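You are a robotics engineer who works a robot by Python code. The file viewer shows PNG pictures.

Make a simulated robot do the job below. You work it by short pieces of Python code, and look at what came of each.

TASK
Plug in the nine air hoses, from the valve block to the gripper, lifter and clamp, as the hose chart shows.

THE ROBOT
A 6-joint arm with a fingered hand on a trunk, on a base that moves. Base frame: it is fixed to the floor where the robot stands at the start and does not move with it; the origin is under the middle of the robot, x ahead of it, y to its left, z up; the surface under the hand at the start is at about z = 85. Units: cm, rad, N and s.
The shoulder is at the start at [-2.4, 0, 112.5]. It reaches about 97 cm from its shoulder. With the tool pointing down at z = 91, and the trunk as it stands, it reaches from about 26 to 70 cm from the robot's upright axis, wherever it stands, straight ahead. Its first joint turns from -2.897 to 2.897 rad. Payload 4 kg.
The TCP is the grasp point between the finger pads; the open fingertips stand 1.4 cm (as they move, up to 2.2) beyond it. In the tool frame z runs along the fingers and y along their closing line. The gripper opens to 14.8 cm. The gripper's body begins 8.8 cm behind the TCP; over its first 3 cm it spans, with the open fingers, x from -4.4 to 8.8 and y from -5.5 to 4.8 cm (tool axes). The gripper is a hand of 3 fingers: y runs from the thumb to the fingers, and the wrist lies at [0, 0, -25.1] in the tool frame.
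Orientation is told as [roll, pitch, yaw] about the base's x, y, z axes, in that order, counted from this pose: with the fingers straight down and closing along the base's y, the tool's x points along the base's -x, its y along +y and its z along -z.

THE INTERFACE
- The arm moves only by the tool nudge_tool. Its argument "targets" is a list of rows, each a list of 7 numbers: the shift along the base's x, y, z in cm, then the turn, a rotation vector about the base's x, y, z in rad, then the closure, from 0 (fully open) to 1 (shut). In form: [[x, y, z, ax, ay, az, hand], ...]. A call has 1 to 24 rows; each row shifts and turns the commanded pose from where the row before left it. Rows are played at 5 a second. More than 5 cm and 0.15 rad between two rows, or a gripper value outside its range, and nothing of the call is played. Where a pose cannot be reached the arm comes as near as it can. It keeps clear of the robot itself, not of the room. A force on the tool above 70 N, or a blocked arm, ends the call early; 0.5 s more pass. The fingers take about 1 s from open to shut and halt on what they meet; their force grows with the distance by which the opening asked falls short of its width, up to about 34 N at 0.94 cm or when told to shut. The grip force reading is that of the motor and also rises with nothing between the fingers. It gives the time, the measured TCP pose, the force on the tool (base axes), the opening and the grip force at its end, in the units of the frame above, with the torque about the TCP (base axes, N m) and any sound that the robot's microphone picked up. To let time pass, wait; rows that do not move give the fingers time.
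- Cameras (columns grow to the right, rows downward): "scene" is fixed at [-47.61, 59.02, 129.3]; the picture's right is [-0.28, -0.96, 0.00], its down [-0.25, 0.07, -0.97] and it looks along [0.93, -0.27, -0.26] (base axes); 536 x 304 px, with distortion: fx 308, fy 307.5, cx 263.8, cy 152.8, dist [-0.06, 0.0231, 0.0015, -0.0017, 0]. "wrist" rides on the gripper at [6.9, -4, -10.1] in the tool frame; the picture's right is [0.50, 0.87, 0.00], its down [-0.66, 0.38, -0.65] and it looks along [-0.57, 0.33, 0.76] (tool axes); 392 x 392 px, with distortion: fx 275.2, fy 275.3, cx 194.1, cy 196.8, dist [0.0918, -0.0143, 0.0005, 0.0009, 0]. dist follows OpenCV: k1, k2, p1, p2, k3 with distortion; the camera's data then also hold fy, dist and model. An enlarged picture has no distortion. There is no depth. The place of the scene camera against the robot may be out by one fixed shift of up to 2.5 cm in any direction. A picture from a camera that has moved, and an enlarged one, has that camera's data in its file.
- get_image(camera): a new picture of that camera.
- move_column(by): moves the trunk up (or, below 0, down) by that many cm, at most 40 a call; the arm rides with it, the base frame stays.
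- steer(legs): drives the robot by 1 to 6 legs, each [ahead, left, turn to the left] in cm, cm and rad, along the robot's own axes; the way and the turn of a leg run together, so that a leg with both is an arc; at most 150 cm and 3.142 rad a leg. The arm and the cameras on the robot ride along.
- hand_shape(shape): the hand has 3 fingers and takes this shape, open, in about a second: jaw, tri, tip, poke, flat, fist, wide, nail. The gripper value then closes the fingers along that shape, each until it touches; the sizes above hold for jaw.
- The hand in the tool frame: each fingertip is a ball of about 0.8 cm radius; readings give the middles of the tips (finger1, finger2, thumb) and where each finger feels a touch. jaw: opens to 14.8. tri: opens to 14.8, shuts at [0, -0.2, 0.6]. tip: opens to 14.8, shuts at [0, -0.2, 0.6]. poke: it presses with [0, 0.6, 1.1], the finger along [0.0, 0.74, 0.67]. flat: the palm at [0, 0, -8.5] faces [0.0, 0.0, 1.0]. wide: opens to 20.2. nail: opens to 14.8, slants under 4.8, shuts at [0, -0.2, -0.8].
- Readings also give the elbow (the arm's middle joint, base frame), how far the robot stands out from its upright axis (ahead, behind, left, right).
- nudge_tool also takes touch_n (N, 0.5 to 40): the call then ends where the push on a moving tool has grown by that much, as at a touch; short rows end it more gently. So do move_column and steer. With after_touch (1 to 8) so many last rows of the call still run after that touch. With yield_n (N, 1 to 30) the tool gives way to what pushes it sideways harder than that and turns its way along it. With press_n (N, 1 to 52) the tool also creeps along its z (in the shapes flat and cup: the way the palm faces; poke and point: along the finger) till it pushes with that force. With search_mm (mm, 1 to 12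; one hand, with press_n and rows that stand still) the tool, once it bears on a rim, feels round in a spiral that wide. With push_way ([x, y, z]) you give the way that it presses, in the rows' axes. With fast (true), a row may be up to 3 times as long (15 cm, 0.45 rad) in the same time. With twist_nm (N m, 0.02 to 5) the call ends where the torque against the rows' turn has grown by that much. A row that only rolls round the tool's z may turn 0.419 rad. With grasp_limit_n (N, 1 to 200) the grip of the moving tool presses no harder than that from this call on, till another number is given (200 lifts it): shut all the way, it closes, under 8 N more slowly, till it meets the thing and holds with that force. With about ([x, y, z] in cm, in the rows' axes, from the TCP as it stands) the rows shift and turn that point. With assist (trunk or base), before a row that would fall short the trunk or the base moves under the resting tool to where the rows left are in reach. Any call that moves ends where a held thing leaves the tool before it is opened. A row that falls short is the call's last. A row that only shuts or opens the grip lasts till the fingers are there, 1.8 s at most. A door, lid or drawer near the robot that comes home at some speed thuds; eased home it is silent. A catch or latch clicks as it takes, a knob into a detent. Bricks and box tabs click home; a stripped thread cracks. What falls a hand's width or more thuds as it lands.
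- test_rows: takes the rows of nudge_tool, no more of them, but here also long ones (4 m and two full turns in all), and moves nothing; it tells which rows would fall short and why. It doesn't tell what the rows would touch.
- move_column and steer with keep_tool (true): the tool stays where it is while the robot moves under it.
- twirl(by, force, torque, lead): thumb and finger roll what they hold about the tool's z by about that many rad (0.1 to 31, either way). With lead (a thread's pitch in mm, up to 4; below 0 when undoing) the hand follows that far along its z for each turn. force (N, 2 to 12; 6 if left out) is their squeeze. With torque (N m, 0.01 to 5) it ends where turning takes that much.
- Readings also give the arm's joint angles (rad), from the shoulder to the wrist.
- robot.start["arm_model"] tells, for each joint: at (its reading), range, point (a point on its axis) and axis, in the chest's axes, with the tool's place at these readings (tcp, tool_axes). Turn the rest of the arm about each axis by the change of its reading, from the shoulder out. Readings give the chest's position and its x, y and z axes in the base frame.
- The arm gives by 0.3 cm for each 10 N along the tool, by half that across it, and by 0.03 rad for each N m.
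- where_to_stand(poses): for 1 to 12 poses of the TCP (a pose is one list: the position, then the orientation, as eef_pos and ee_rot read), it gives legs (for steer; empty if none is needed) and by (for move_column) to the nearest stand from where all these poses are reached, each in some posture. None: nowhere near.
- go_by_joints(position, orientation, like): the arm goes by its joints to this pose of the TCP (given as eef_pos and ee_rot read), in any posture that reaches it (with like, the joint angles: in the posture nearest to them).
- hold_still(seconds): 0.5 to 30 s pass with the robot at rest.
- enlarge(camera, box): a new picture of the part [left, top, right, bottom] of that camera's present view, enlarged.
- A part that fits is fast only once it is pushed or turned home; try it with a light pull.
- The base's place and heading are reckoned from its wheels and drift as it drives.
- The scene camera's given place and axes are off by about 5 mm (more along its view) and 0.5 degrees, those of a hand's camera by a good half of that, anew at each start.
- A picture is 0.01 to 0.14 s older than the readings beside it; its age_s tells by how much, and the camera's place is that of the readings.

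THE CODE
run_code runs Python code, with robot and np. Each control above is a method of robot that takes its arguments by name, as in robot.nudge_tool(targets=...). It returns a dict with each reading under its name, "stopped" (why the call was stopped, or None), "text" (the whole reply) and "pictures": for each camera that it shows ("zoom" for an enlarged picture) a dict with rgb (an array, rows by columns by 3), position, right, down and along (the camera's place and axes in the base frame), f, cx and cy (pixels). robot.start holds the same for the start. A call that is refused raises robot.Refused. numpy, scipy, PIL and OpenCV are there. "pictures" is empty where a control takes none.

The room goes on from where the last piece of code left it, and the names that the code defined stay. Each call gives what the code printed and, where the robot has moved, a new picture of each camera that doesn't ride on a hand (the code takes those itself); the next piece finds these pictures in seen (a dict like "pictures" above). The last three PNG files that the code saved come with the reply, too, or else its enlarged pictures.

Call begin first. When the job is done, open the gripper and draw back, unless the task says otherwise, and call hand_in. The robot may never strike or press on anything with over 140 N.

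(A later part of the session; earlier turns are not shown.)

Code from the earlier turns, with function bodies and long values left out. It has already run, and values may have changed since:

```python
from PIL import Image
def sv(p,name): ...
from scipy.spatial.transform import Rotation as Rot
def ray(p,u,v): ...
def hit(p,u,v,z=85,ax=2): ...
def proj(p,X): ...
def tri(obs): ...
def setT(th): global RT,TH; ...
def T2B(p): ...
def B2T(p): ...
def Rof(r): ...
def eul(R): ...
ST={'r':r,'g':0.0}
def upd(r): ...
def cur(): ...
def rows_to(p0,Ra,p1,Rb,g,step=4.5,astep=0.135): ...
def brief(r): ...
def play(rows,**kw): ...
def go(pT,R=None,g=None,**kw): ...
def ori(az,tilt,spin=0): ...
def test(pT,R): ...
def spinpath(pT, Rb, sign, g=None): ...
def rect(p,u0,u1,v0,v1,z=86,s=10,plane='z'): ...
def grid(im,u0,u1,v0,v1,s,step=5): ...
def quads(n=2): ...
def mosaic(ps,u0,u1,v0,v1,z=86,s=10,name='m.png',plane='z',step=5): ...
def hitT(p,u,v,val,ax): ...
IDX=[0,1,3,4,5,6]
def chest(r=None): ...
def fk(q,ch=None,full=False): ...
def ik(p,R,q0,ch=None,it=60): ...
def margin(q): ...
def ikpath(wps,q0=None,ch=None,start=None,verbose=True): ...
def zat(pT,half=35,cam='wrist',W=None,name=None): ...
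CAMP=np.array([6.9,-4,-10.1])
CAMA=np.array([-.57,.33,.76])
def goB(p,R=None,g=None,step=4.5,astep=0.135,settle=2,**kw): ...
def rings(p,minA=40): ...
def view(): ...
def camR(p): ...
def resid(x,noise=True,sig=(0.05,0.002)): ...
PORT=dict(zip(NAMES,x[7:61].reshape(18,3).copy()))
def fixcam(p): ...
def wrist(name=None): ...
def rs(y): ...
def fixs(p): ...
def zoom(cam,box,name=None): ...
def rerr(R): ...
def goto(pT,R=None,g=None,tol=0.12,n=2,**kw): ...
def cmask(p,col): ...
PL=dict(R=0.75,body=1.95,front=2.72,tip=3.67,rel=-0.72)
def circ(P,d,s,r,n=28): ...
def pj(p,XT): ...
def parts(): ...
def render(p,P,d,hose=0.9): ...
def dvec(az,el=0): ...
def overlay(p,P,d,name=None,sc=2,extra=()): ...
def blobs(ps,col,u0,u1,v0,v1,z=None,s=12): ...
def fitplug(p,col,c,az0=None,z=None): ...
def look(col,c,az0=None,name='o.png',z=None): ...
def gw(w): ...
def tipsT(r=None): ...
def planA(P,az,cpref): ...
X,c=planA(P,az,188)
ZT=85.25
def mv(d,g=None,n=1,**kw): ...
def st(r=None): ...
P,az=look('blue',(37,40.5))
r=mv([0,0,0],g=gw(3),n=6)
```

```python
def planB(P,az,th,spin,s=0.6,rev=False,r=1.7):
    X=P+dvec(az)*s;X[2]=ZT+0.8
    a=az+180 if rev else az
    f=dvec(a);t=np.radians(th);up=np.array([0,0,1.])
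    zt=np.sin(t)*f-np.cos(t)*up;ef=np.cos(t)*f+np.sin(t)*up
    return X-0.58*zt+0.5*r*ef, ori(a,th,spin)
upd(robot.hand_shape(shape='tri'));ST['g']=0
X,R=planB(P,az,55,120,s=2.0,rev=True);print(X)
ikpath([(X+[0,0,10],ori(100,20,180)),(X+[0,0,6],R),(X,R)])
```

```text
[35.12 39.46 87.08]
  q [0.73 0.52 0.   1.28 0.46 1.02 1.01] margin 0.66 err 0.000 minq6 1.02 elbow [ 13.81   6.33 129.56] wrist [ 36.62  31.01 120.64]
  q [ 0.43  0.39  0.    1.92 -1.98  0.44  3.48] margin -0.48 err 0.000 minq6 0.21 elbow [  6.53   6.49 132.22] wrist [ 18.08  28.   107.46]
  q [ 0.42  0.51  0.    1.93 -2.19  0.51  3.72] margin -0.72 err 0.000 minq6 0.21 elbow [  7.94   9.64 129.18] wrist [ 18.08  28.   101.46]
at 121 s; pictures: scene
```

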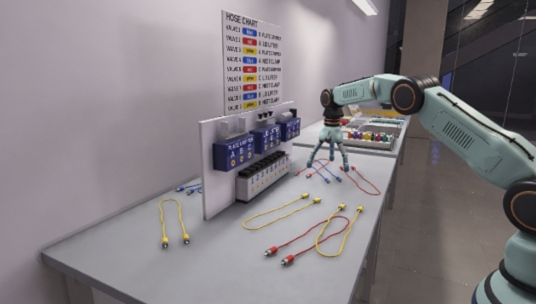

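```python
BOX=dict(table=([-43,19.3,80],[95,88,85.25]),valve=([3.6,57.1,85],[38.8,62,95.5]),G=([-8,57.1,99],[8.4,62,114]),L=([13,57.1,99],[29.4,62,113]),N=([34,57.1,99],[50.4,62,112]),panel=([-11.6,61.9,85],[54,64,113]),chart=([0,61.9,110],[43,67,145]),wall=([-200,88,0],[200,100,250]))
def bdist(X,lo,hi):
    q=np.maximum(np.array(lo)-X,X-np.array(hi));return np.linalg.norm(np.maximum(q,0),axis=1)+np.minimum(q.max(1),0)
def handsph(w):
    r=w/2+0.8;s=[]
    for a in np.radians([30,150,270]):
        e=np.array([np.cos(a),np.sin(a),0]);k=min(7.0,3.9+0.42*r)
        s+=[(e*r+[0,0,0.58],0.8,'tip'),(e*(r+(k-r)*0.42)+[0,0,-0.9],0.95,'dip'),(e*k+[0,0,-3.6],1.1,'pip'),(e*(k+3.7)/2+[0,0,-6.3],1.0,'prox'),(e*3.7+[0,0,-9.5],1.3,'base')]
    s+=[(np.array([0,0,-12.]),4.6,'palm'),(np.array([0,0,-17.]),3.8,'fl'),(np.array([0,0,-21.]),4.2,'fl'),(np.array([0,0,-25.1]),5.5,'wrist'),(CAMP-1.3*CAMA,2.3,'cam')]
    return np.array([x[0] for x in s]),np.array([x[1] for x in s]),[x[2] for x in s]
def clear(q,w,ch=None,skip=()):
    p,R,pts,ax=fk(q,ch,True);C,rad,nm=handsph(w)
    X=p+C@R.T;fa=np.array([pts[2]+(pts[4]-pts[2])*t for t in np.linspace(0,0.9,7)]);ua=np.array([pts[1]+(pts[2]-pts[1])*t for t in np.linspace(0.3,0.9,3)])
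    X=np.vstack([X,fa,ua])@RT;rad=np.r_[rad,np.linspace(8,5,7),[8]*3];nm=nm+['fore']*7+['upper']*3
    best=(99,'','')
    for k,(lo,hi) in BOX.items():
        d=bdist(X,lo,hi)-rad
        for i,n in enumerate(nm):
            if n in skip: d[i]=99
        i=d.argmin()
        if d[i]<best[0]: best=(round(float(d[i]),2),k,nm[i])
    return best
def iks(pT,R,ch=None):
    p=T2B(pT);out=[];cp,cR=ch or chest()
    wv=cR.T@(p-25.1*R[:,2]-cp)-[3,0,0];q1=-np.arctan2(wv[1],wv[0])
    for q5,q6 in[(0,1),(1.5,1),(-1.5,1),(0,-1)]:
        q,e=ik(p,R,[q1,0.3,0,1.6,q5,q6,0],ch,it=80)
        if e<2e-3 and q[3]>0:
            for fl in(0,1):
                qq=q.copy()
                if fl: qq[4]+=np.pi;qq[5]*=-1;qq[6]+=np.pi
                qq[IDX]=(qq[IDX]+np.pi)%(2*np.pi)-np.pi
                qq,e=ik(p,R,qq,ch)
                if e<2e-3 and margin(qq)>0.02: out.append(qq)
            break
    return out
def qnow(): return np.array(ST['r']['joint angles'],float)
def jclear(qa,qb,w,ch=None):
    n=int(np.abs(qb-qa).max()/0.08)+2
    return min(clear(qa+(qb-qa)*t,w,ch) for t in np.linspace(0,1,n))
def jgo(q,seg=0.7,mincl=2.5):
    qa=qnow();c=jclear(qa,q,ST['r']['gripper_width'])
    if c[0]<min(mincl,clear(qa,ST['r']['gripper_width'])[0]-0.3): raise Exception('clearance %s'%(c,))
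    n=int(np.ceil(np.abs(q-qa).max()/seg))
    for k in range(1,n+1):
        qq=qa+(q-qa)*k/n
        if k<n and abs(qq[5])<0.15: continue
        p,R=fk(qq)
        r=upd(robot.go_by_joints(position=[float(a) for a in p],orientation=[float(a) for a in eul(R)],like=[float(a) for a in qq]))
        if r['stopped']: print('STOPPED',r['stopped']);break
    if np.abs(qnow()-q).max()>0.2: print('JGO off',qnow(),q)
    return ST['r']
for q in iks(X+[0,0,8],R): print(q,clear(q,3),jclear(qnow(),q,3))
for q in iks(X,R): print(q,clear(q,3,skip=('tip',)))
print(qnow())
```

```text
[ 0.43  0.35  0.    1.91 -1.89  0.42 -2.91] (7.75, 'table', 'tip') (5.04, 'table', 'tip')
[ 0.43  0.35  0.    1.91  1.25 -0.42  0.24] (7.75, 'table', 'tip') (2.27, 'valve', 'tip')
[ 0.42  0.51  0.    1.93 -2.19  0.51 -2.56] (0.01, 'table', 'dip')
[ 0.42  0.51  0.    1.93  0.95 -0.51  0.58] (0.01, 'table', 'dip')
[ 0.64  0.78  0.    0.86  0.12  1.35 -0.27]
at 121 s; pictures: none, as the robot has not moved
```

```python
r=mv([-2,-3,5],g=gw(3.2),n=5);st()
q=iks(X+[0,0,8],R)[1]
print(jclear(qnow(),q,3.2))
r=jgo(q);brief(r)
r=goto(X+[0,0,2],R);brief(r)
P,az=look('blue',(P+dvec(az))[:2],az0=az)
Z=zat(B2T(cur()[0])+[-3,-3,3],40,'scene',name='z3.png')
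W=wrist('w.png')
```

```text
T [34.95 37.07 97.72] F [ 0.05 -0.5  -0.3 ] w 6.81 ff 0.1 tips [[3.19, 1.89, 0.61], [-3.29, 1.83, 0.68], [-0.08, -4.67, 0.55]] touch None | None []
(3.85, 'L', 'dip')
T [35.05 39.37 95.01] rot [0.615, 0.79, -2.511] F [-0.56  0.16  0.  ] w 3.25 ff 0.0 stop None q [0.435, 0.347, 0.0, 1.909, 1.244, -0.415, 0.243]
T [35.2  39.52 89.02] rot [0.624, 0.795, -2.515] F [ 0.89 -0.81  0.  ] w 3.25 ff 0.1 stop None q [0.421, 0.471, 0.0, 1.922, 1.012, -0.494, 0.515]
plug blue [36.59 40.55 86.  ] az -146.1 q 0.51
at 129 s; pictures: scene, o.png, z3.png, w.png
```

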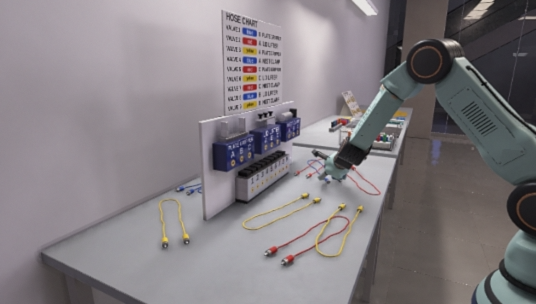

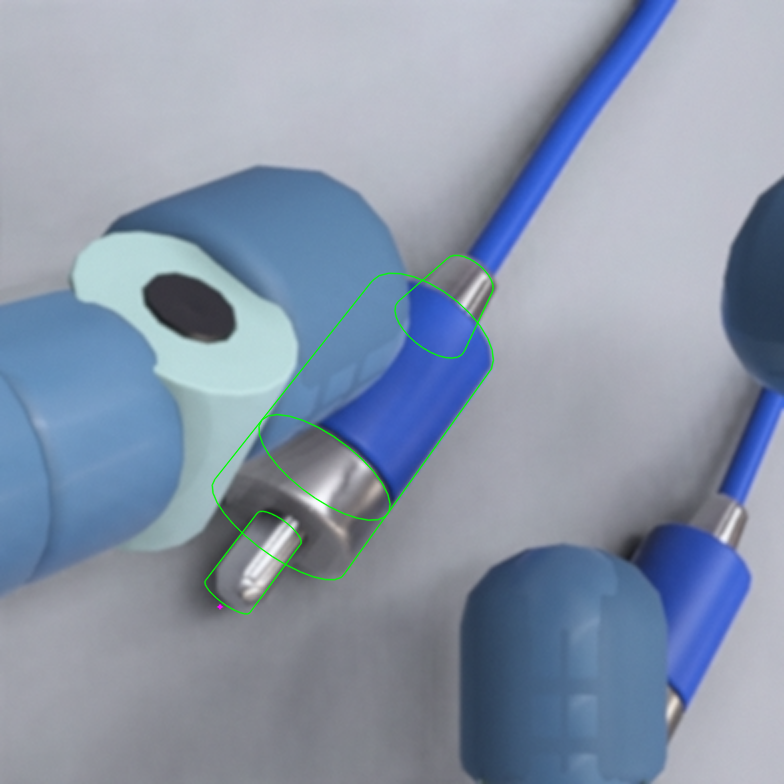

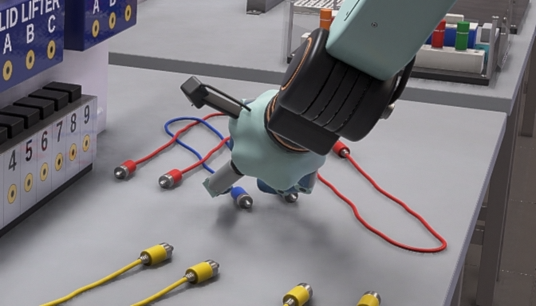

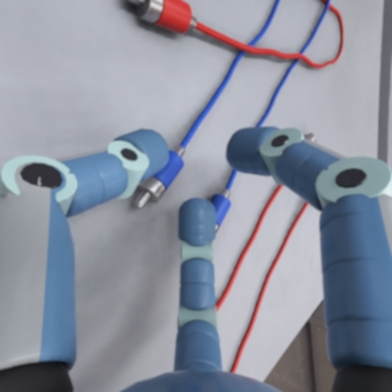

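```python
X,R=planB(P,az,55,120,s=2.0,rev=True)
r=goto(X+[0,0,1],R)
r=go(X+[0,0,-0.5],R,step=0.2,touch_n=3);st();print(tipsT())
r=mv([0,0,0],g=gw(2.2),n=4);st();print(tipsT())
r=mv([0,0,-0.8],n=5,touch_n=6);st();print(tipsT())
Z=zoom('wrist',[110,90,290,270],'z1.png')
r=play([[0,0,0,0,0,0,1.0]]*4,grasp_limit_n=8);st();print(tipsT())
Z=zoom('wrist',[110,90,290,270],'z2.png')
```

```text
STOPPED stopped in row 7: the force on the tool changed by as much as was asked; the commanded pose now lies on the row's line, as far along as the tool got
T [35.08 39.23 87.16] F [-0.02 -0.71  0.9 ] w 3.23 ff 0.1 tips [[2.16, 1.22, 0.57], [-2.04, 1.22, 0.48], [0.05, -2.26, 0.51]] touch [None, None, [-0.44, -2.47, 1.47]] | stopped in row 7: the force on the tool changed by as much as was asked; the commanded pose now lies on the row's line, as far along as the tool got []
[[36.64 40.29 88.86]
 [36.   37.36 85.93]
 [33.81 40.77 85.98]]
T [35.08 39.25 87.15] F [ 0.12 -0.01  0.21] w 2.12 ff 0.1 tips [[1.61, 0.91, 0.54], [-1.64, 0.97, 0.61], [0.05, -1.92, 0.59]] touch None | None []
[[36.32 40.09 88.35]
 [35.96 37.85 86.03]
 [34.11 40.63 86.07]]
STOPPED stopped in row 5: the force on the tool changed by as much as was asked; the commanded pose now lies on the row's line, as far along as the tool got
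T [35.01 39.32 86.99] F [1.49 0.16 2.6 ] w 2.1 ff 0.1 tips [[1.61, 0.91, 0.54], [-1.6, 0.93, 0.66], [0.0, -1.77, 0.55]] touch [None, [-2.36, 0.79, 1.14], [-0.54, -2.03, 1.5]] | stopped in row 5: the force on the tool changed by as much as was asked; the commanded pose now lies on the row's line, as far along as the tool got []
[[36.26 40.16 88.2 ]
 [35.9  37.99 85.85]
 [34.12 40.57 85.95]]
T [35.01 39.31 86.99] F [0.03 0.08 1.43] w 0.99 ff 7.8 tips [[0.39, 0.24, 0.35], [-0.98, 0.89, 0.46], [-0.03, -1.2, 0.51]] touch [[0.06, 0.14, 1.11], [-0.87, 0.23, 0.75], [-0.28, -0.96, 0.68]] | None []
[[35.47 39.6  87.16]
 [35.83 38.34 86.39]
 [34.49 40.19 86.19]]
at 137 s; pictures: scene, z1.png, z2.png
```

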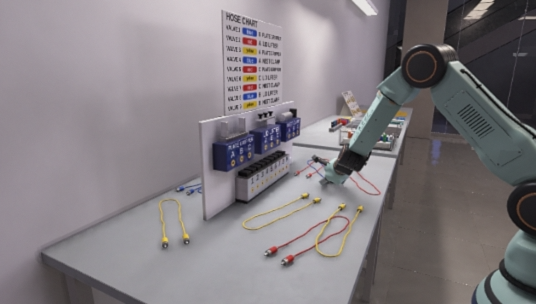

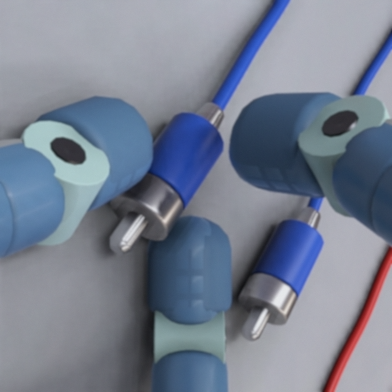

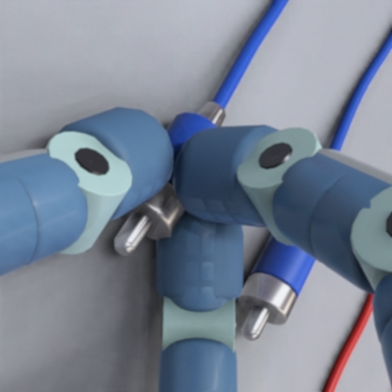

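```python
r=mv([0,0,0.8],n=2);st();print(tipsT())
Z=zoom('wrist',[110,90,290,270],'z1.png')
r=mv([0,0,2],n=3);st();print(tipsT())
Z=zoom('wrist',[110,90,290,270],'z2.png')
Z=zat(B2T(cur()[0])+[0,0,0],20,'scene',name='z3.png')
```

```text
T [35.11 39.33 87.74] F [0.31 0.7  0.  ] w 0.91 ff 0.1 tips [[0.23, 0.13, 0.34], [-0.92, 0.51, 0.41], [-0.03, -1.14, 0.48]] touch None | None []
[[35.47 39.57 87.76]
 [35.63 38.59 87.06]
 [34.61 40.17 86.98]]
STOPPED stopped in row 3: the held thing left the tool; the commanded pose is now the measured one
T [34.85 39.13 88.25] F [-0.34  0.51  0.6 ] w 0.13 ff 7.5 tips [[0.41, 0.08, 0.62], [-0.7, 0.35, 0.59], [0.0, -0.94, 0.54]] touch None | stopped in row 3: the held thing left the tool; the commanded pose is now the measured one []
[[35.39 39.65 88.22]
 [35.41 38.72 87.56]
 [34.55 39.91 87.56]]
at 139 s; pictures: scene, z1.png, z2.png, z3.png
```

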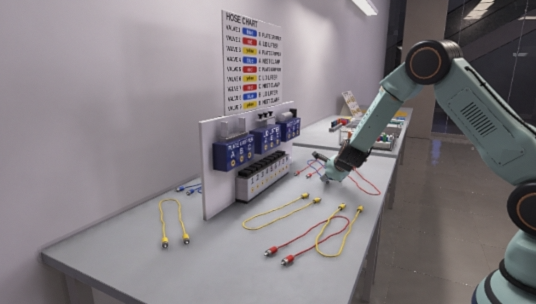

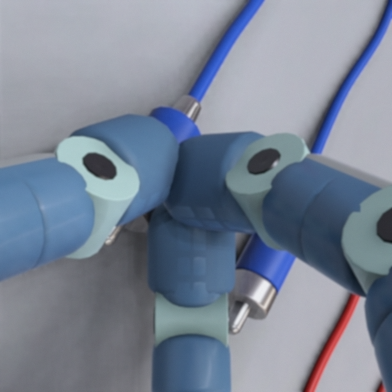

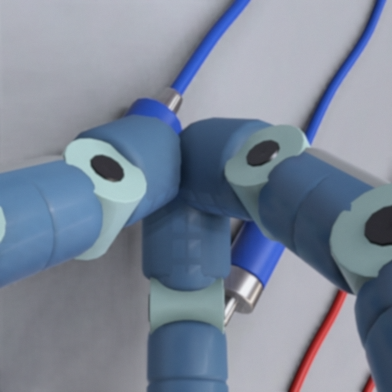

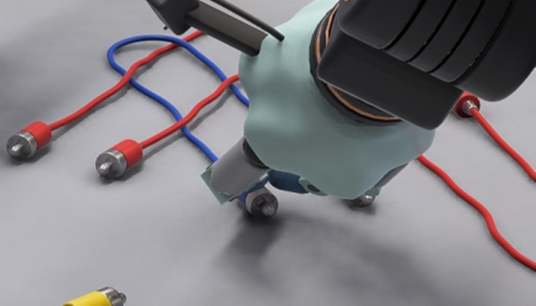

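```python
r=mv([0,0,7],g=gw(6),n=4);st()
P,az=look('blue',(36,40),az0=-146)
X,c=planA(P,az,180);print(X,c)
R=ori(c,0,180)
qs=iks(X+[-2,-2,10],R);print(qs)
q=[q for q in qs if abs(q[4])<1][0]
print(jclear(qnow(),q,6))
r=jgo(q);brief(r)
upd(robot.hand_shape(shape='nail'));ST['g']=0
r=goto(X+[0,0,4],R,g=gw(3.4));st()
P,az=look('blue',(P+dvec(az))[:2],az0=az)
```

```text
T [34.93 39.17 95.43] F [0.79 0.47 0.6 ] w 5.94 ff 0.1 tips [[3.36, 1.87, 0.6], [-3.39, 1.92, 0.69], [-0.08, -3.77, 0.61]] touch None | None []
no blob
plug blue [38.58 42.22 86.  ] az 168.8 q -0.40
[37.33 42.93 86.63] 198.76247085780727
[array([ 0.61,  0.77,  0.  ,  0.76,  0.11,  1.45, -0.41])]
(-0.0, 'L', 'tip')
Traceback (most recent call last):
  File "code35", line 9, in <module>
    r=jgo(q);brief(r)
  File "code31", line 44, in jgo
    if c[0]<min(mincl,clear(qa,ST['r']['gripper_width'])[0]-0.3): raise Exception('clearance %s'%(c,))
                                                                  ^^^^^^^^^^^^^^^^^^^^^^^^^^^^^^^^^^^^
Exception: clearance (0.03, 'L', 'tip')
at 141 s; pictures: scene, o.png
```

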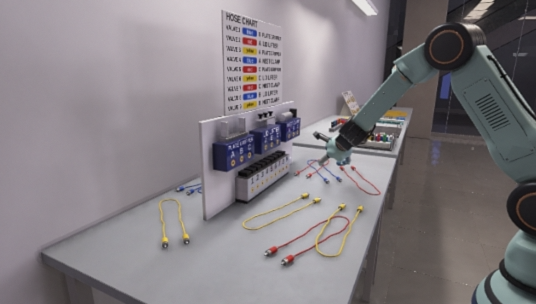

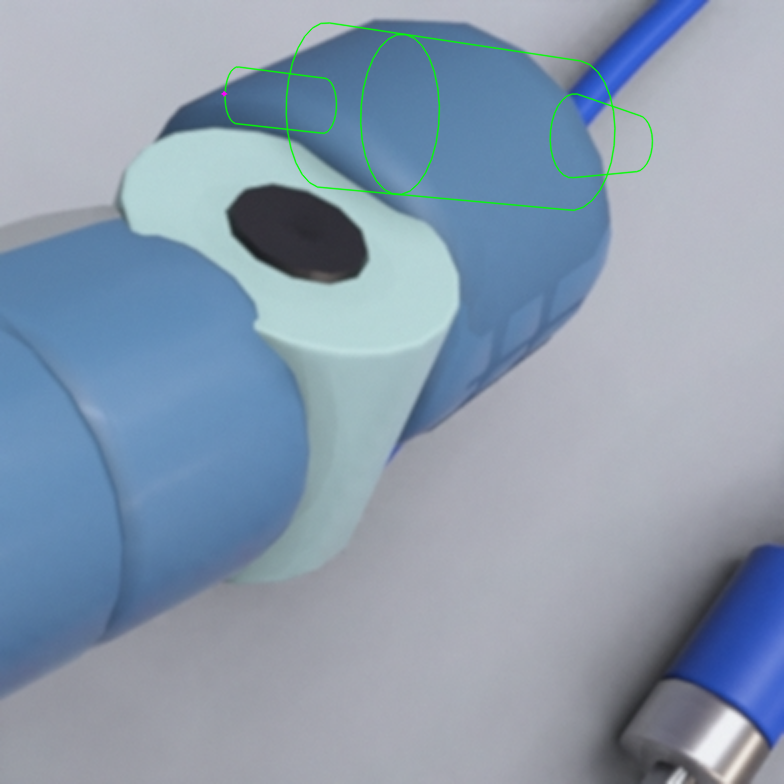

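```python
P=np.array([36.6,40.55,86.0]);az=-146
X,R=planB(P,az,55,120,s=1.9,rev=True,r=1.4)
r=goto(X+[0,0,1.3],R,g=gw(4));st()
P,az=look('blue',(P+dvec(az))[:2],az0=az)
X,R=planB(P,az,55,120,s=1.9,rev=True,r=1.4)
r=goto(X+[0,0,1.0],R,g=gw(3))
r=go(X+[0,0,-0.5],R,step=0.2,touch_n=3);st();print(tipsT())
DOWN=[0,0,-1]
def press(n,rows=5,g=None,**kw):
    g=ST['g'] if g is None else g
    return play([[0,0,0,0,0,0,g]]*rows,press_n=n,push_way=DOWN,**kw)
for w in [2.3,1.9,1.55]:
    r=mv([0,0,0],g=gw(w),n=3,grasp_limit_n=200)
    r=press(6);print(w);st();print(tipsT())
Z=zoom('wrist',[110,90,290,270],'z1.png')
```

```text
T [34.99 39.47 88.34] F [0.22 0.35 0.1 ] w 3.9 ff 0.0 tips [[2.45, 1.39, 0.59], [-2.37, 1.43, 0.66], [-0.04, -2.86, 0.57]] touch None | None []
plug blue [36.24 41.03 86.  ] az -144.3 q 0.79
STOPPED stopped in row 6: the force on the tool changed by as much as was asked; the commanded pose now lies on the row's line, as far along as the tool got
T [34.82 39.65 87.25] F [-0.13  0.43  0.9 ] w 2.97 ff 0.0 tips [[2.03, 1.09, 0.66], [-2.06, 1.18, 0.68], [-0.03, -2.29, 0.59]] touch [None, None, [-0.5, -2.46, 1.46]] | stopped in row 6: the force on the tool changed by as much as was asked; the commanded pose now lies on the row's line, as far along as the tool got []
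[[36.31 40.79 88.75]
 [35.9  37.91 85.88]
 [33.52 41.14 85.96]]
STOPPED stopped in row 3: the held thing left the tool; the commanded pose is now the measured one
2.3
T [34.61 39.74 86.89] F [-0.18  0.52  3.68] w 2.28 ff 0.1 tips [[1.73, 1.04, 0.66], [-1.53, 1.01, 0.6], [-0.08, -1.75, 0.53]] touch [None, [-2.41, 0.92, 1.08], [-0.55, -1.93, 1.4]] | None []
[[36.02 40.69 88.17]
 [35.58 38.42 85.87]
 [33.67 40.89 85.82]]
1.9
T [34.62 39.65 86.8 ] F [-0.14  0.13  5.52] w 1.88 ff 1.7 tips [[1.2, 0.81, 0.53], [-1.39, 0.93, 0.43], [0.05, -1.51, 0.5]] touch [None, [-1.29, 0.53, 0.61], [-0.47, -1.3, 1.04]] | None []
[[35.71 40.3  87.68]
 [35.43 38.39 85.94]
 [33.84 40.74 85.94]]
1.55
T [34.65 39.65 86.79] F [-0.51 -0.31  5.8 ] w 1.7 ff 6.3 tips [[0.68, 0.39, 0.2], [-1.17, 0.86, 0.51], [-0.06, -1.39, 0.47]] touch [None, [-1.03, 0.29, 0.53], [-0.4, -1.23, 0.82]] | None []
[[35.15 40.01 87.32]
 [35.48 38.62 86.01]
 [33.93 40.58 85.91]]
at 154 s; pictures: scene, o.png, z1.png
```

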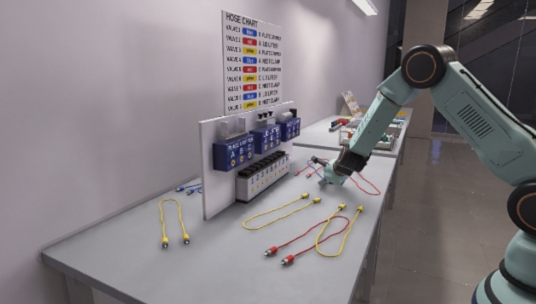

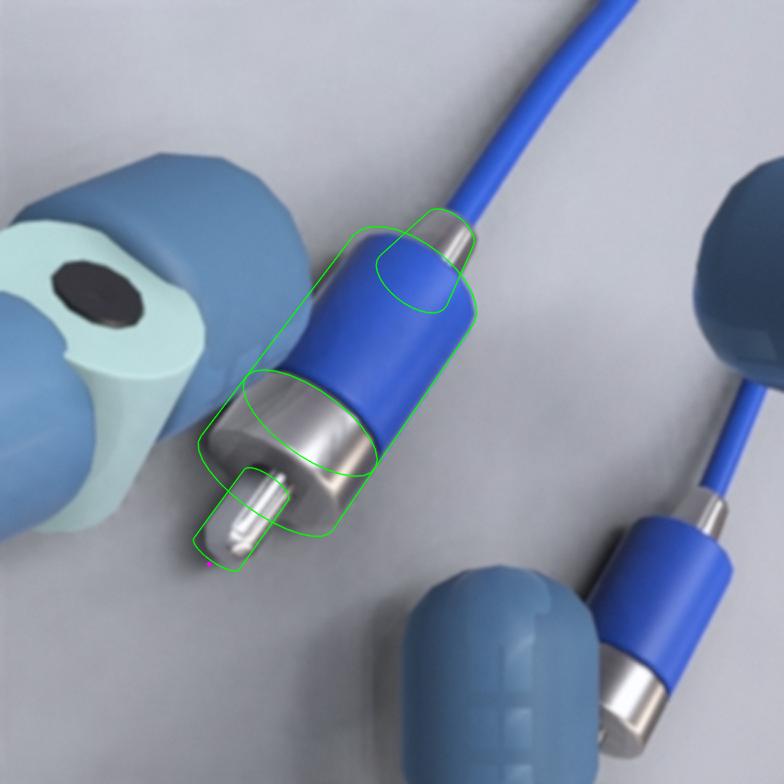

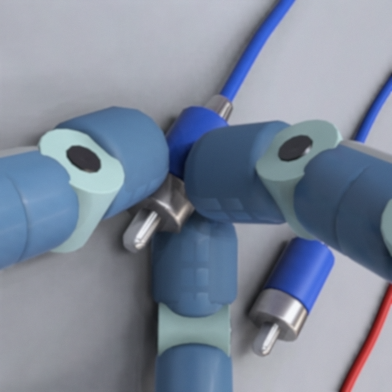

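```python
r=mv([0,0,0.8],n=3);st();print(tipsT())
Z=zoom('wrist',[110,90,290,270],'z1.png')
r=mv([0,0,1.5],n=3);st();print(tipsT())
Z=zoom('wrist',[110,90,290,270],'z2.png')
Z=zat(B2T(cur()[0])+[0,0,0],20,'scene',name='z3.png')
```

```text
T [34.62 39.83 87.27] F [ 0.18 -0.78 -0.5 ] w 1.75 ff 2.6 tips [[0.99, 0.54, 0.34], [-1.41, 0.71, 0.5], [0.04, -1.61, 0.55]] touch [None, [-1.14, 0.09, 0.58], [-0.4, -1.05, 0.63]] | None []
[[35.36 40.38 88.  ]
 [35.31 38.7  86.27]
 [33.8  40.99 86.33]]
T [34.84 39.76 88.85] F [0.38 0.77 0.1 ] w 1.75 ff 3.1 tips [[0.99, 0.54, 0.34], [-1.41, 0.71, 0.5], [0.04, -1.61, 0.55]] touch [None, [-1.09, 0.11, 0.65], [-0.39, -1.13, 0.6]] | None []
[[35.58 40.32 89.58]
 [35.53 38.64 87.85]
 [34.02 40.92 87.91]]
at 156 s; pictures: scene, z1.png, z2.png, z3.png
```

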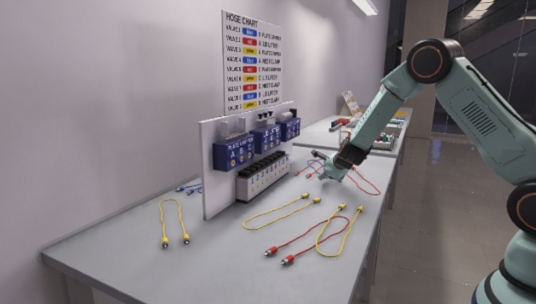

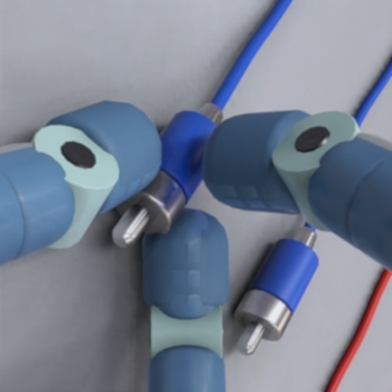

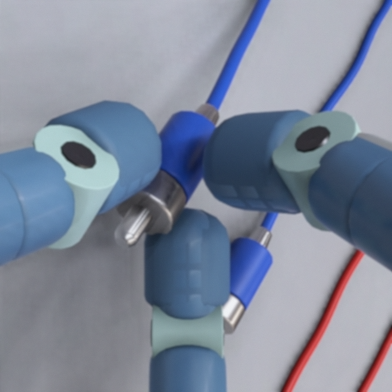

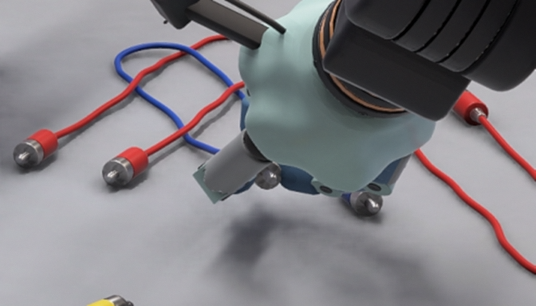

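```python
ims=[]
for w in [1.55,1.2,0.85,0.5]:
    r=mv([0,0,0],g=gw(w),n=10);print(w);st()
    ims.append(zoom('wrist',[110,90,290,270])['rgb'])
Image.fromarray(np.hstack(ims)).save('z1.png')
Z=zat(B2T(cur()[0])+[0,0,0],20,'scene',name='z3.png')
```

```text
1.55
T [34.85 39.76 88.84] F [ 0.    0.07 -0.21] w 1.49 ff 2.2 tips [[1.04, 0.4, 0.37], [-1.39, 0.83, 0.63], [-0.03, -1.48, 0.56]] touch [None, [-1.06, 0.24, 0.55], [-0.35, -1.08, 0.67]] | None []
1.2
T [34.85 39.76 88.84] F [ 0.08  0.08 -0.07] w 1.53 ff 5.2 tips [[0.71, 0.35, 0.21], [-1.3, 0.84, 0.5], [0.01, -1.51, 0.51]] touch [None, [-1.1, 0.27, 0.58], [-0.35, -0.93, 0.59]] | None []
STOPPED stopped in row 5: the held thing left the tool; the commanded pose is now the measured one
0.85
T [34.85 39.76 88.84] F [ 0.03 -0.04 -0.02] w 0.93 ff 17.4 tips [[0.4, 0.33, 0.2], [-0.74, 0.18, 0.26], [-0.02, -0.88, 0.26]] touch None | stopped in row 5: the held thing left the tool; the commanded pose is now the measured one []
0.5
T [34.85 39.76 88.84] F [-0.02 -0.06 -0.14] w 0.54 ff 0.1 tips [[0.98, 0.53, 0.46], [-0.86, 0.46, 0.6], [-0.02, -1.01, 0.57]] touch None | None []
at 164 s; pictures: scene, z1.png, z3.png
```

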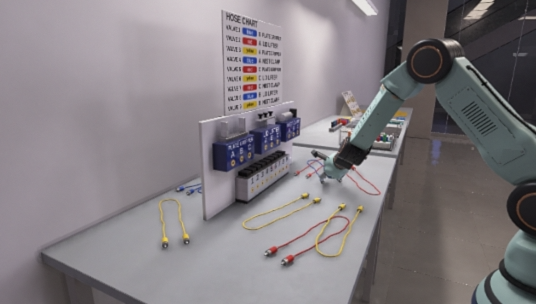

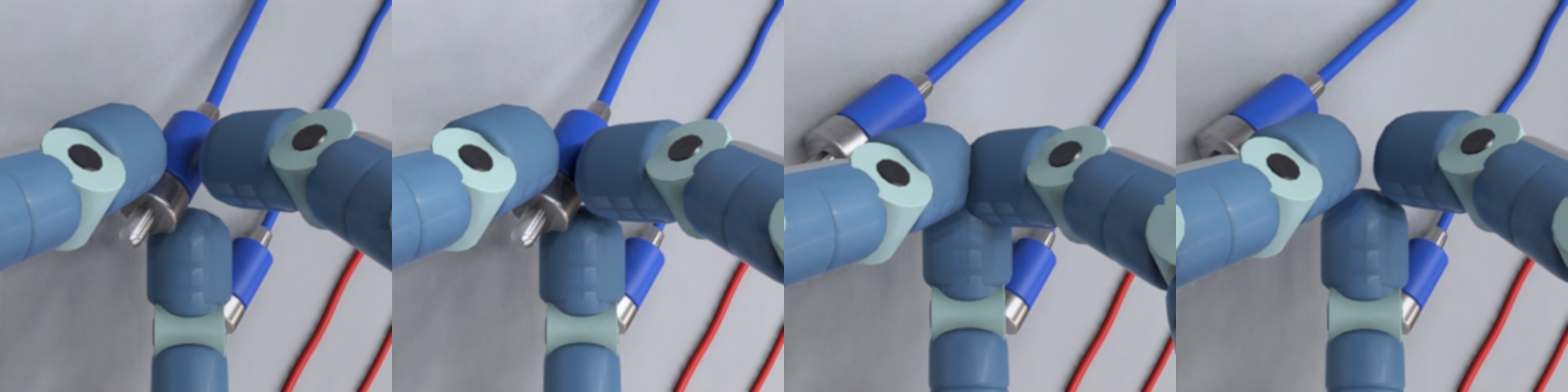

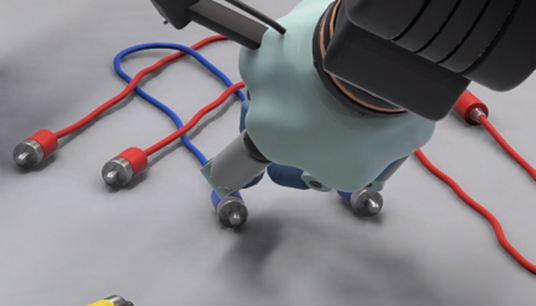

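```python
def look(col,c,az0=None,name='o.png',z=None,qmin=0.45):
    W=wrist();z=z or ZT+0.75
    X=np.array([c[0],c[1],z]);dist=np.linalg.norm(B2T(W['position'])-X);half=max(33,275*4.0/dist)
    Z=zat(X,half,W=W);ST['Z']=Z
    b=blobs([Z],col,c[0]-5,c[0]+5,c[1]-5,c[1]+5,z)
    if b: c=min(b,key=lambda q:np.hypot(q[0]-c[0],q[1]-c[1]))
    P,az,q=fitplug(Z,col,c,az0,z);im=overlay(Z,P,dvec(az),name,sc=1);ST['ov']=im
    print('plug',col,P,'az %.1f q %.2f'%(az,q))
    if q<qmin: sv(W,'w.png');raise Exception('poor plug fit')
    return P,az
r=mv([-4,-8,8],g=gw(6),n=5)
R=ori(180,0,180)
q=[q for q in iks(np.array([32,36,97.]),R) if abs(q[4])<1][0]
print(q,jclear(qnow(),q,6))
r=jgo(q);brief(r)
upd(robot.hand_shape(shape='nail'));ST['g']=0
r=goto([35,41,91],R,g=gw(7))
P,az=look('blue',(34.5,42))
```

```text
[ 0.61  0.54  0.    1.18  0.11  1.27 -0.11] (7.79, 'table', 'tip')
T [31.92 36.08 96.96] rot [0.003, 0.001, -1.272] F [-1.29 -0.38 -0.4 ] w 6.04 ff 0.1 stop None q [0.616, 0.538, 0.0, 1.183, 0.115, 1.265, -0.11]
plug blue [35.74 42.07 86.  ] az -154.6 q 0.87
at 172 s; pictures: scene, o.png
```

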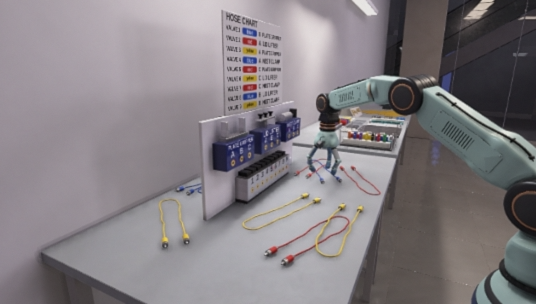

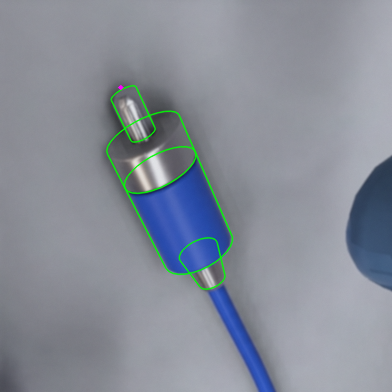

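```python
X,c=planA(P,az,180);X[2]=ZT;R=ori(c,0,180);print(X,c)
r=mv([0,0,0],g=gw(3.6),n=5)
r=goto(X+[0,0,0.8],R);st();print(tipsT())
r=press(3,rows=8);st();print(tipsT())
ims=[zoom('wrist',[100,100,300,300])['rgb']]
r=press(3,rows=10,g=1.0,grasp_limit_n=5);st();print(tipsT())
ims.append(zoom('wrist',[100,100,300,300])['rgb'])
r=mv([0,0,2.4],n=3);st()
ims.append(zoom('wrist',[100,100,300,300])['rgb'])
Image.fromarray(np.hstack(ims)).save('z1.png')
Z=zat(B2T(cur()[0])+[0,0,0],20,'scene',name='z3.png')
```

```text
[34.71 41.08 85.25] 175.38472451488326
T [34.66 41.1  86.  ] F [ 0.78  0.04 -0.1 ] w 3.55 ff 0.1 tips [[2.17, 1.31, -0.73], [-2.23, 1.32, -0.79], [-0.01, -2.54, -0.86]] touch None | None []
[[33.63 43.41 86.75]
 [37.25 40.91 86.79]
 [33.22 39.   86.85]]
T [34.57 41.12 85.02] F [-0.07  0.14  0.07] w 3.55 ff 0.1 tips [[2.17, 1.31, -0.73], [-2.23, 1.32, -0.79], [-0.01, -2.54, -0.86]] touch None | None []
[[33.54 43.43 85.77]
 [37.16 40.93 85.8 ]
 [33.13 39.03 85.87]]
T [34.49 41.15 84.96] F [-0.39 -0.49  2.8 ] w 1.86 ff 4.7 tips [[1.58, 0.88, -0.93], [-1.36, 0.73, -0.89], [0.05, -1.61, -0.95]] touch [[1.02, 0.72, -0.82], [-0.74, 0.9, -0.86], [0.2, -1.21, -0.79]] | None []
[[33.7  42.77 85.91]
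 [36.03 40.96 85.84]
 [33.53 39.85 85.9 ]]
T [34.48 41.14 87.36] F [-0.35  0.08 -0.1 ] w 1.83 ff 4.8 tips [[1.55, 0.95, -0.87], [-1.31, 0.83, -0.91], [0.05, -1.61, -0.95]] touch [[0.98, 0.73, -0.87], [-0.66, 1.05, -0.9], [0.28, -1.25, -0.94]] | None []
at 183 s; pictures: scene, z1.png, z3.png
```

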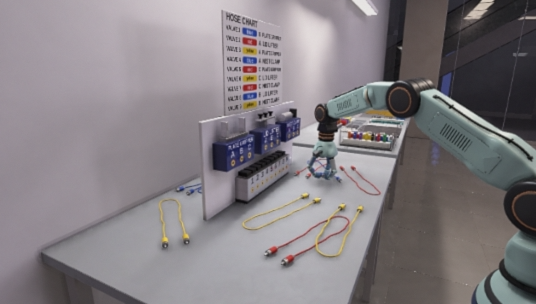

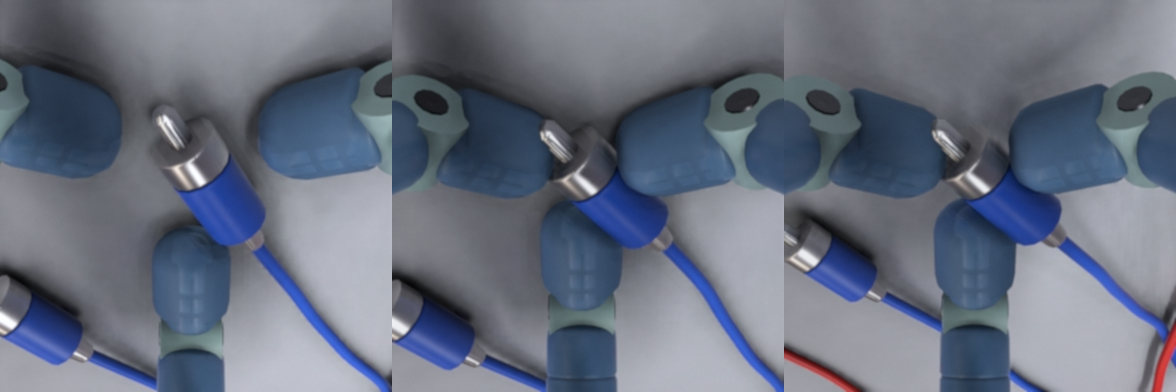

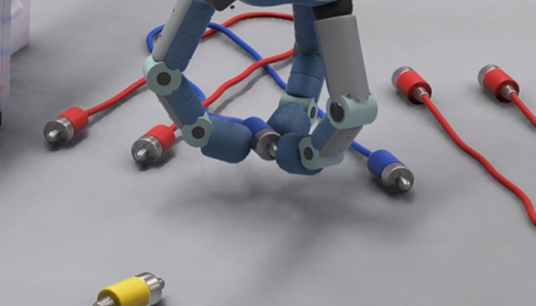

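```python
r=mv([0,0,2],n=2)
r=go([27,38,89.5],ori(c-105,0,180),step=1.5,astep=0.1);st()
r=go([27,40,86.2],step=1);r=press(2,rows=8);st()
r=mv([0,0,0],g=gw(3.6),n=5);r=mv([0,0,3],n=3);r=mv([0,0,3],g=gw(7),n=4)
P,az=look('blue',(27,40))
```

```text
T [26.93 37.9  89.64] F [ 0.17  0.09 -0.46] w 1.85 ff 5.0 tips [[1.55, 0.95, -0.87], [-1.31, 0.83, -0.91], [-0.01, -1.61, -0.98]] touch [[0.86, 0.69, -0.83], [-0.76, 1.01, -0.94], [0.42, -1.2, -0.87]] | None []
T [27.06 40.11 85.44] F [-0.13 -0.21 -0.21] w 1.84 ff 5.3 tips [[1.6, 0.94, -0.93], [-1.31, 0.83, -0.91], [-0.01, -1.7, -0.85]] touch [[0.94, 0.65, -0.89], [-0.63, 1.06, -0.87], [0.47, -1.32, -0.95]] | None []
plug blue [27.74 38.39 86.  ] az 136.6 q 0.84
at 196 s; pictures: scene, o.png
```

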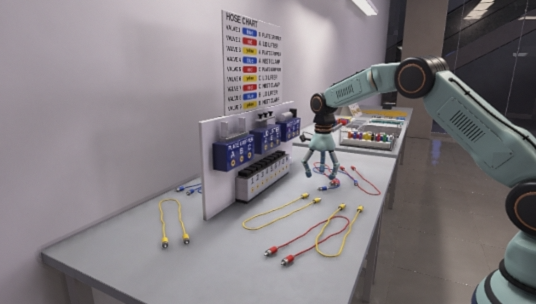

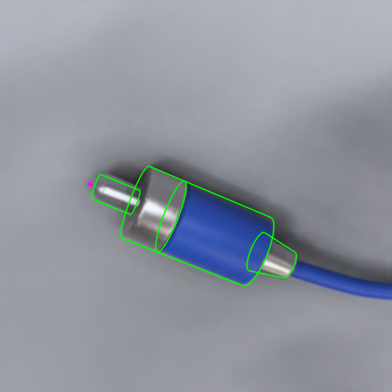

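```python
Z=zoom('scene',[250,140,400,230],'z3.png')
def insR(th,spin,roll=0,yaw=0):
    return Rot.from_rotvec(T2B([0,0,1])*np.radians(yaw)).as_matrix()@Rot.from_rotvec(T2B([0,1,0])*np.radians(roll)).as_matrix()@ori(90,th,spin)
for spin in (120,240):
    X,R=planB(P,az,55,spin,s=0.7,r=1.5)
    for q in iks(X+[0,0,6],R):
        print(spin,q,jclear(qnow(),q,4))
        ikpath([(X,R),(np.array([20,45,93]),insR(55,spin)),(PORT['V1']+[0,-2,1],insR(55,spin)),(PORT['V1']+[0,-2,1],insR(55,spin,30))],q0=q)
```

```text
120 [ 0.84  0.67  0.    1.45  1.16  1.33 -1.17] (1.86, 'table', 'tip')
  q [ 0.83  0.77  0.    1.46  1.19  1.28 -1.27] margin 0.70 err 0.000 minq6 1.28 elbow [ 20.36   8.12 122.76] wrist [ 42.18  24.72 101.37]
  q [ 0.5   0.35  0.    2.    2.14  0.54 -1.37] margin 0.57 err 0.000 minq6 0.54 elbow [  7.1    4.89 133.06] wrist [ 20.    24.46 107.37]
  q [ 0.16  0.49  0.    1.8   2.69  0.32 -1.73] margin 0.17 err 0.000 minq6 0.32 elbow [  2.51  10.65 129.22] wrist [  6.81  34.64 104.42]
  q [ 0.3   0.56  0.    1.74  2.04  0.64 -0.76] margin 0.17 err 0.000 minq6 0.32 elbow [  5.95  11.76 127.41] wrist [ 14.    34.64 102.49]
120 [ 0.84  0.67  0.    1.45 -1.98 -1.33  1.97] (1.83, 'N', 'tip')
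  q [ 0.83  0.77  0.    1.46 -1.95 -1.28  1.88] margin 0.70 err 0.000 minq6 1.28 elbow [ 20.36   8.12 122.76] wrist [ 42.18  24.72 101.38]
  q [ 0.5   0.35  0.    2.   -1.01 -0.54  1.77] margin 0.57 err 0.000 minq6 0.54 elbow [  7.1    4.89 133.06] wrist [ 20.    24.47 107.38]
  q [ 0.16  0.49  0.    1.79 -0.45 -0.32  1.42] margin 0.57 err 0.000 minq6 0.32 elbow [  2.51  10.65 129.22] wrist [  6.82  34.65 104.43]
  q [ 0.3   0.56  0.    1.74 -1.1  -0.64  2.38] margin 0.57 err 0.000 minq6 0.32 elbow [  5.94  11.76 127.41] wrist [ 14.    34.65 102.5 ]
240 [0.84 0.67 0.   1.45 1.16 1.33 0.92] (2.04, 'table', 'tip')
  q [0.83 0.77 0.   1.46 1.19 1.28 0.83] margin 0.70 err 0.000 minq6 1.28 elbow [ 20.36   8.12 122.76] wrist [ 42.18  24.72 101.37]
  q [0.5  0.35 0.   2.   2.14 0.54 0.72] margin 0.57 err 0.000 minq6 0.54 elbow [  7.1    4.89 133.06] wrist [ 20.    24.46 107.37]
  q [0.16 0.49 0.   1.8  2.69 0.32 0.37] margin 0.17 err 0.000 minq6 0.32 elbow [  2.51  10.65 129.22] wrist [  6.81  34.64 104.42]
  q [0.3  0.56 0.   1.74 2.04 0.64 1.33] margin 0.17 err 0.000 minq6 0.32 elbow [  5.95  11.76 127.41] wrist [ 14.    34.64 102.5 ]
240 [ 0.84  0.67  0.    1.45 -1.98 -1.33 -2.22] (1.71, 'N', 'tip')
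  q [ 0.83  0.77  0.    1.46 -1.95 -1.28 -2.31] margin 0.69 err 0.000 minq6 1.28 elbow [ 20.36   8.12 122.76] wrist [ 42.18  24.72 101.38]
  q [ 0.5   0.35  0.    2.   -1.01 -0.54 -2.42] margin 0.57 err 0.000 minq6 0.54 elbow [  7.1    4.89 133.06] wrist [ 20.    24.47 107.38]
  q [ 0.16  0.49  0.    1.79 -0.45 -0.32 -2.77] margin 0.23 err 0.000 minq6 0.32 elbow [  2.51  10.65 129.22] wrist [  6.82  34.65 104.43]
  q [ 0.3   0.56  0.    1.74 -1.1  -0.64 -1.81] margin 0.23 err 0.000 minq6 0.32 elbow [  5.94  11.76 127.41] wrist [ 14.    34.65 102.51]
at 196 s; pictures: z3.png
```

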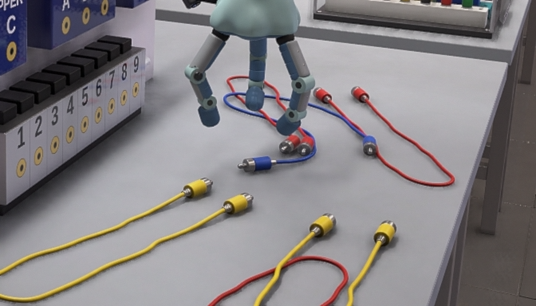

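```python
def pinchB(col,P,az,th=55,spin=120,s=0.8,rev=False,wf=1.4,pn=6):
    X,R=planB(P,az,th,spin,s=s,rev=rev,r=1.5)
    r=goto(X+[0,0,1.3],R,g=gw(4.2),tol=0.2)
    P,az=look(col,(P+dvec(az))[:2],az0=az,name=None);ims=[ST['ov']]
    X,R=planB(P,az,th,spin,s=s,rev=rev,r=1.5)
    r=goto(X+[0,0,0.9],R,g=gw(3))
    r=go(X+[0,0,-0.6],R,step=0.2,touch_n=3);print('touch z',tipsT()[:,2],r.get('touch'))
    for w in [2.3,1.9,wf]:
        r=mv([0,0,0],g=gw(w),n=3,grasp_limit_n=200)
        r=press(pn)
    st();print('tips z',tipsT()[:,2]);ims.append(zoom('wrist',[110,90,290,270])['rgb'])
    r=mv([0,0,0.9],n=3);r=mv([0,0,1.5],n=3);st()
    ims.append(zoom('wrist',[110,90,290,270])['rgb'])
    Image.fromarray(np.hstack(ims)).save('z1.png')
    return P,az
r=mv([0,0,4],n=2);upd(robot.hand_shape(shape='tri'));ST['g']=0
X,R=planB(P,az,55,120,s=0.8,r=1.5)
r=go(X+[0,0,7],R,g=gw(4.2));brief(r)
P,az=pinchB('blue',P,az)
Z=zat(B2T(cur()[0])+[0,0,0],20,'scene',name='z3.png')
```

```text
T [27.18 39.12 93.78] rot [0.618, 0.789, -0.726] F [0.44 0.41 0.4 ] w 4.04 ff 0.0 stop None q [0.841, 0.656, 0.0, 1.443, 1.155, 1.333, -1.15]
plug blue [28.   37.71 86.  ] az 135.1 q 0.78
STOPPED stopped in row 5: the force on the tool changed by as much as was asked; the commanded pose now lies on the row's line, as far along as the tool got
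touch z [88.76 86.11 86.01] [None, [-4.62, 1.81, -3.04], [-0.56, -2.5, 1.51]]
STOPPED stopped in row 3: the held thing left the tool; the commanded pose is now the measured one
T [27.52 38.31 86.65] F [ 0.3  -0.35  4.53] w 1.57 ff 4.5 tips [[1.07, 0.6, 0.46], [-0.81, 1.05, 0.47], [-0.02, -1.41, 0.52]] touch [None, [-0.78, 0.54, 0.57], [-0.41, -1.04, 0.8]] | None []
tips z [87.39 86.23 85.76]
STOPPED stopped in row 3: the held thing left the tool; the commanded pose is now the measured one
T [27.58 38.35 88.1 ] F [-0.27  0.29 -0.7 ] w 1.41 ff 0.0 tips [[1.26, 0.74, 0.62], [-1.3, 0.68, 0.63], [-0.06, -1.51, 0.62]] touch None | stopped in row 3: the held thing left the tool; the commanded pose is now the measured one []
at 218 s; pictures: scene, z1.png, z3.png
```

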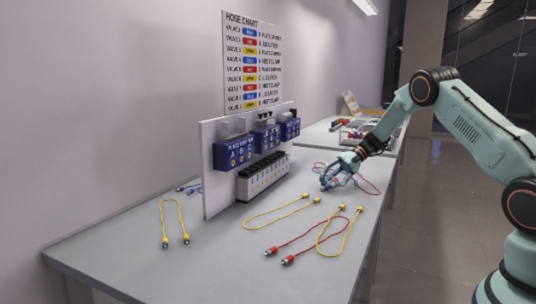

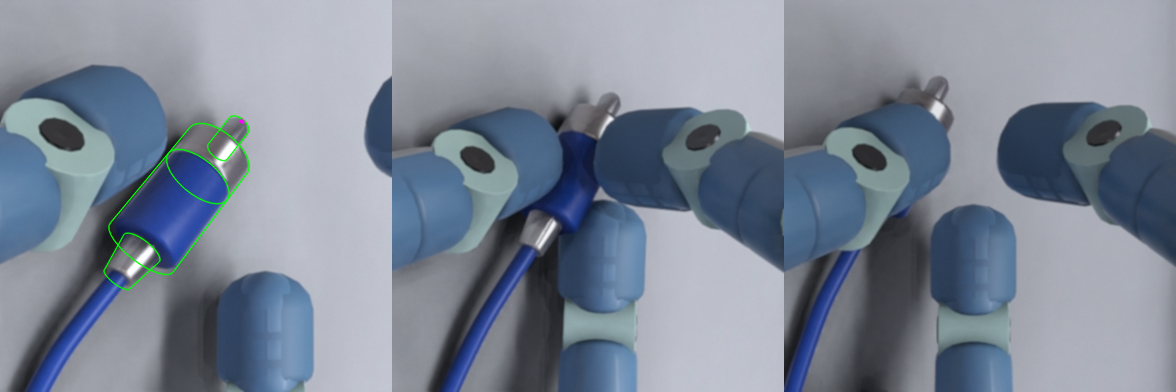

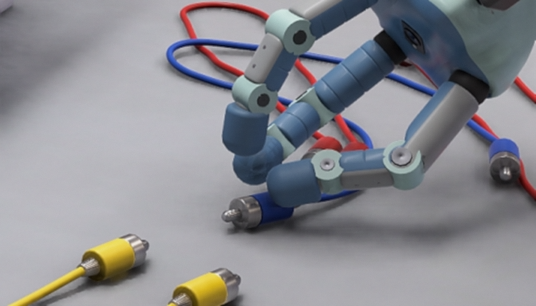

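```python
def survey(u,v,z=112,name='m1.png',box=None,s=12,az=95):
    r=goto([u,v,z],ori(az,38,175),g=0,tol=1)
    Q=quads();box=box or (u-32,u+32,18,62);mosaic(Q,*box,z=86,s=s,name=name)
    for col in('blue','red','yellow'): print(col,[(float(a),float(b)) for a,b in blobs(Q,col,box[0],box[1],box[2],min(56,box[3]))])
    ST['Q']=Q
r=mv([0,0,10],g=gw(4),n=4)
survey(30,38)
```

```text
blue [(26.81, 38.23), (38.85, 29.57)]
red [(54.12, 38.46), (34.86, 36.89), (56.56, 34.06)]
yellow [(17.07, 42.7), (15.25, 37.92), (14.16, 29.24), (15.21, 23.72)]
at 222 s; pictures: scene, m1.png
```

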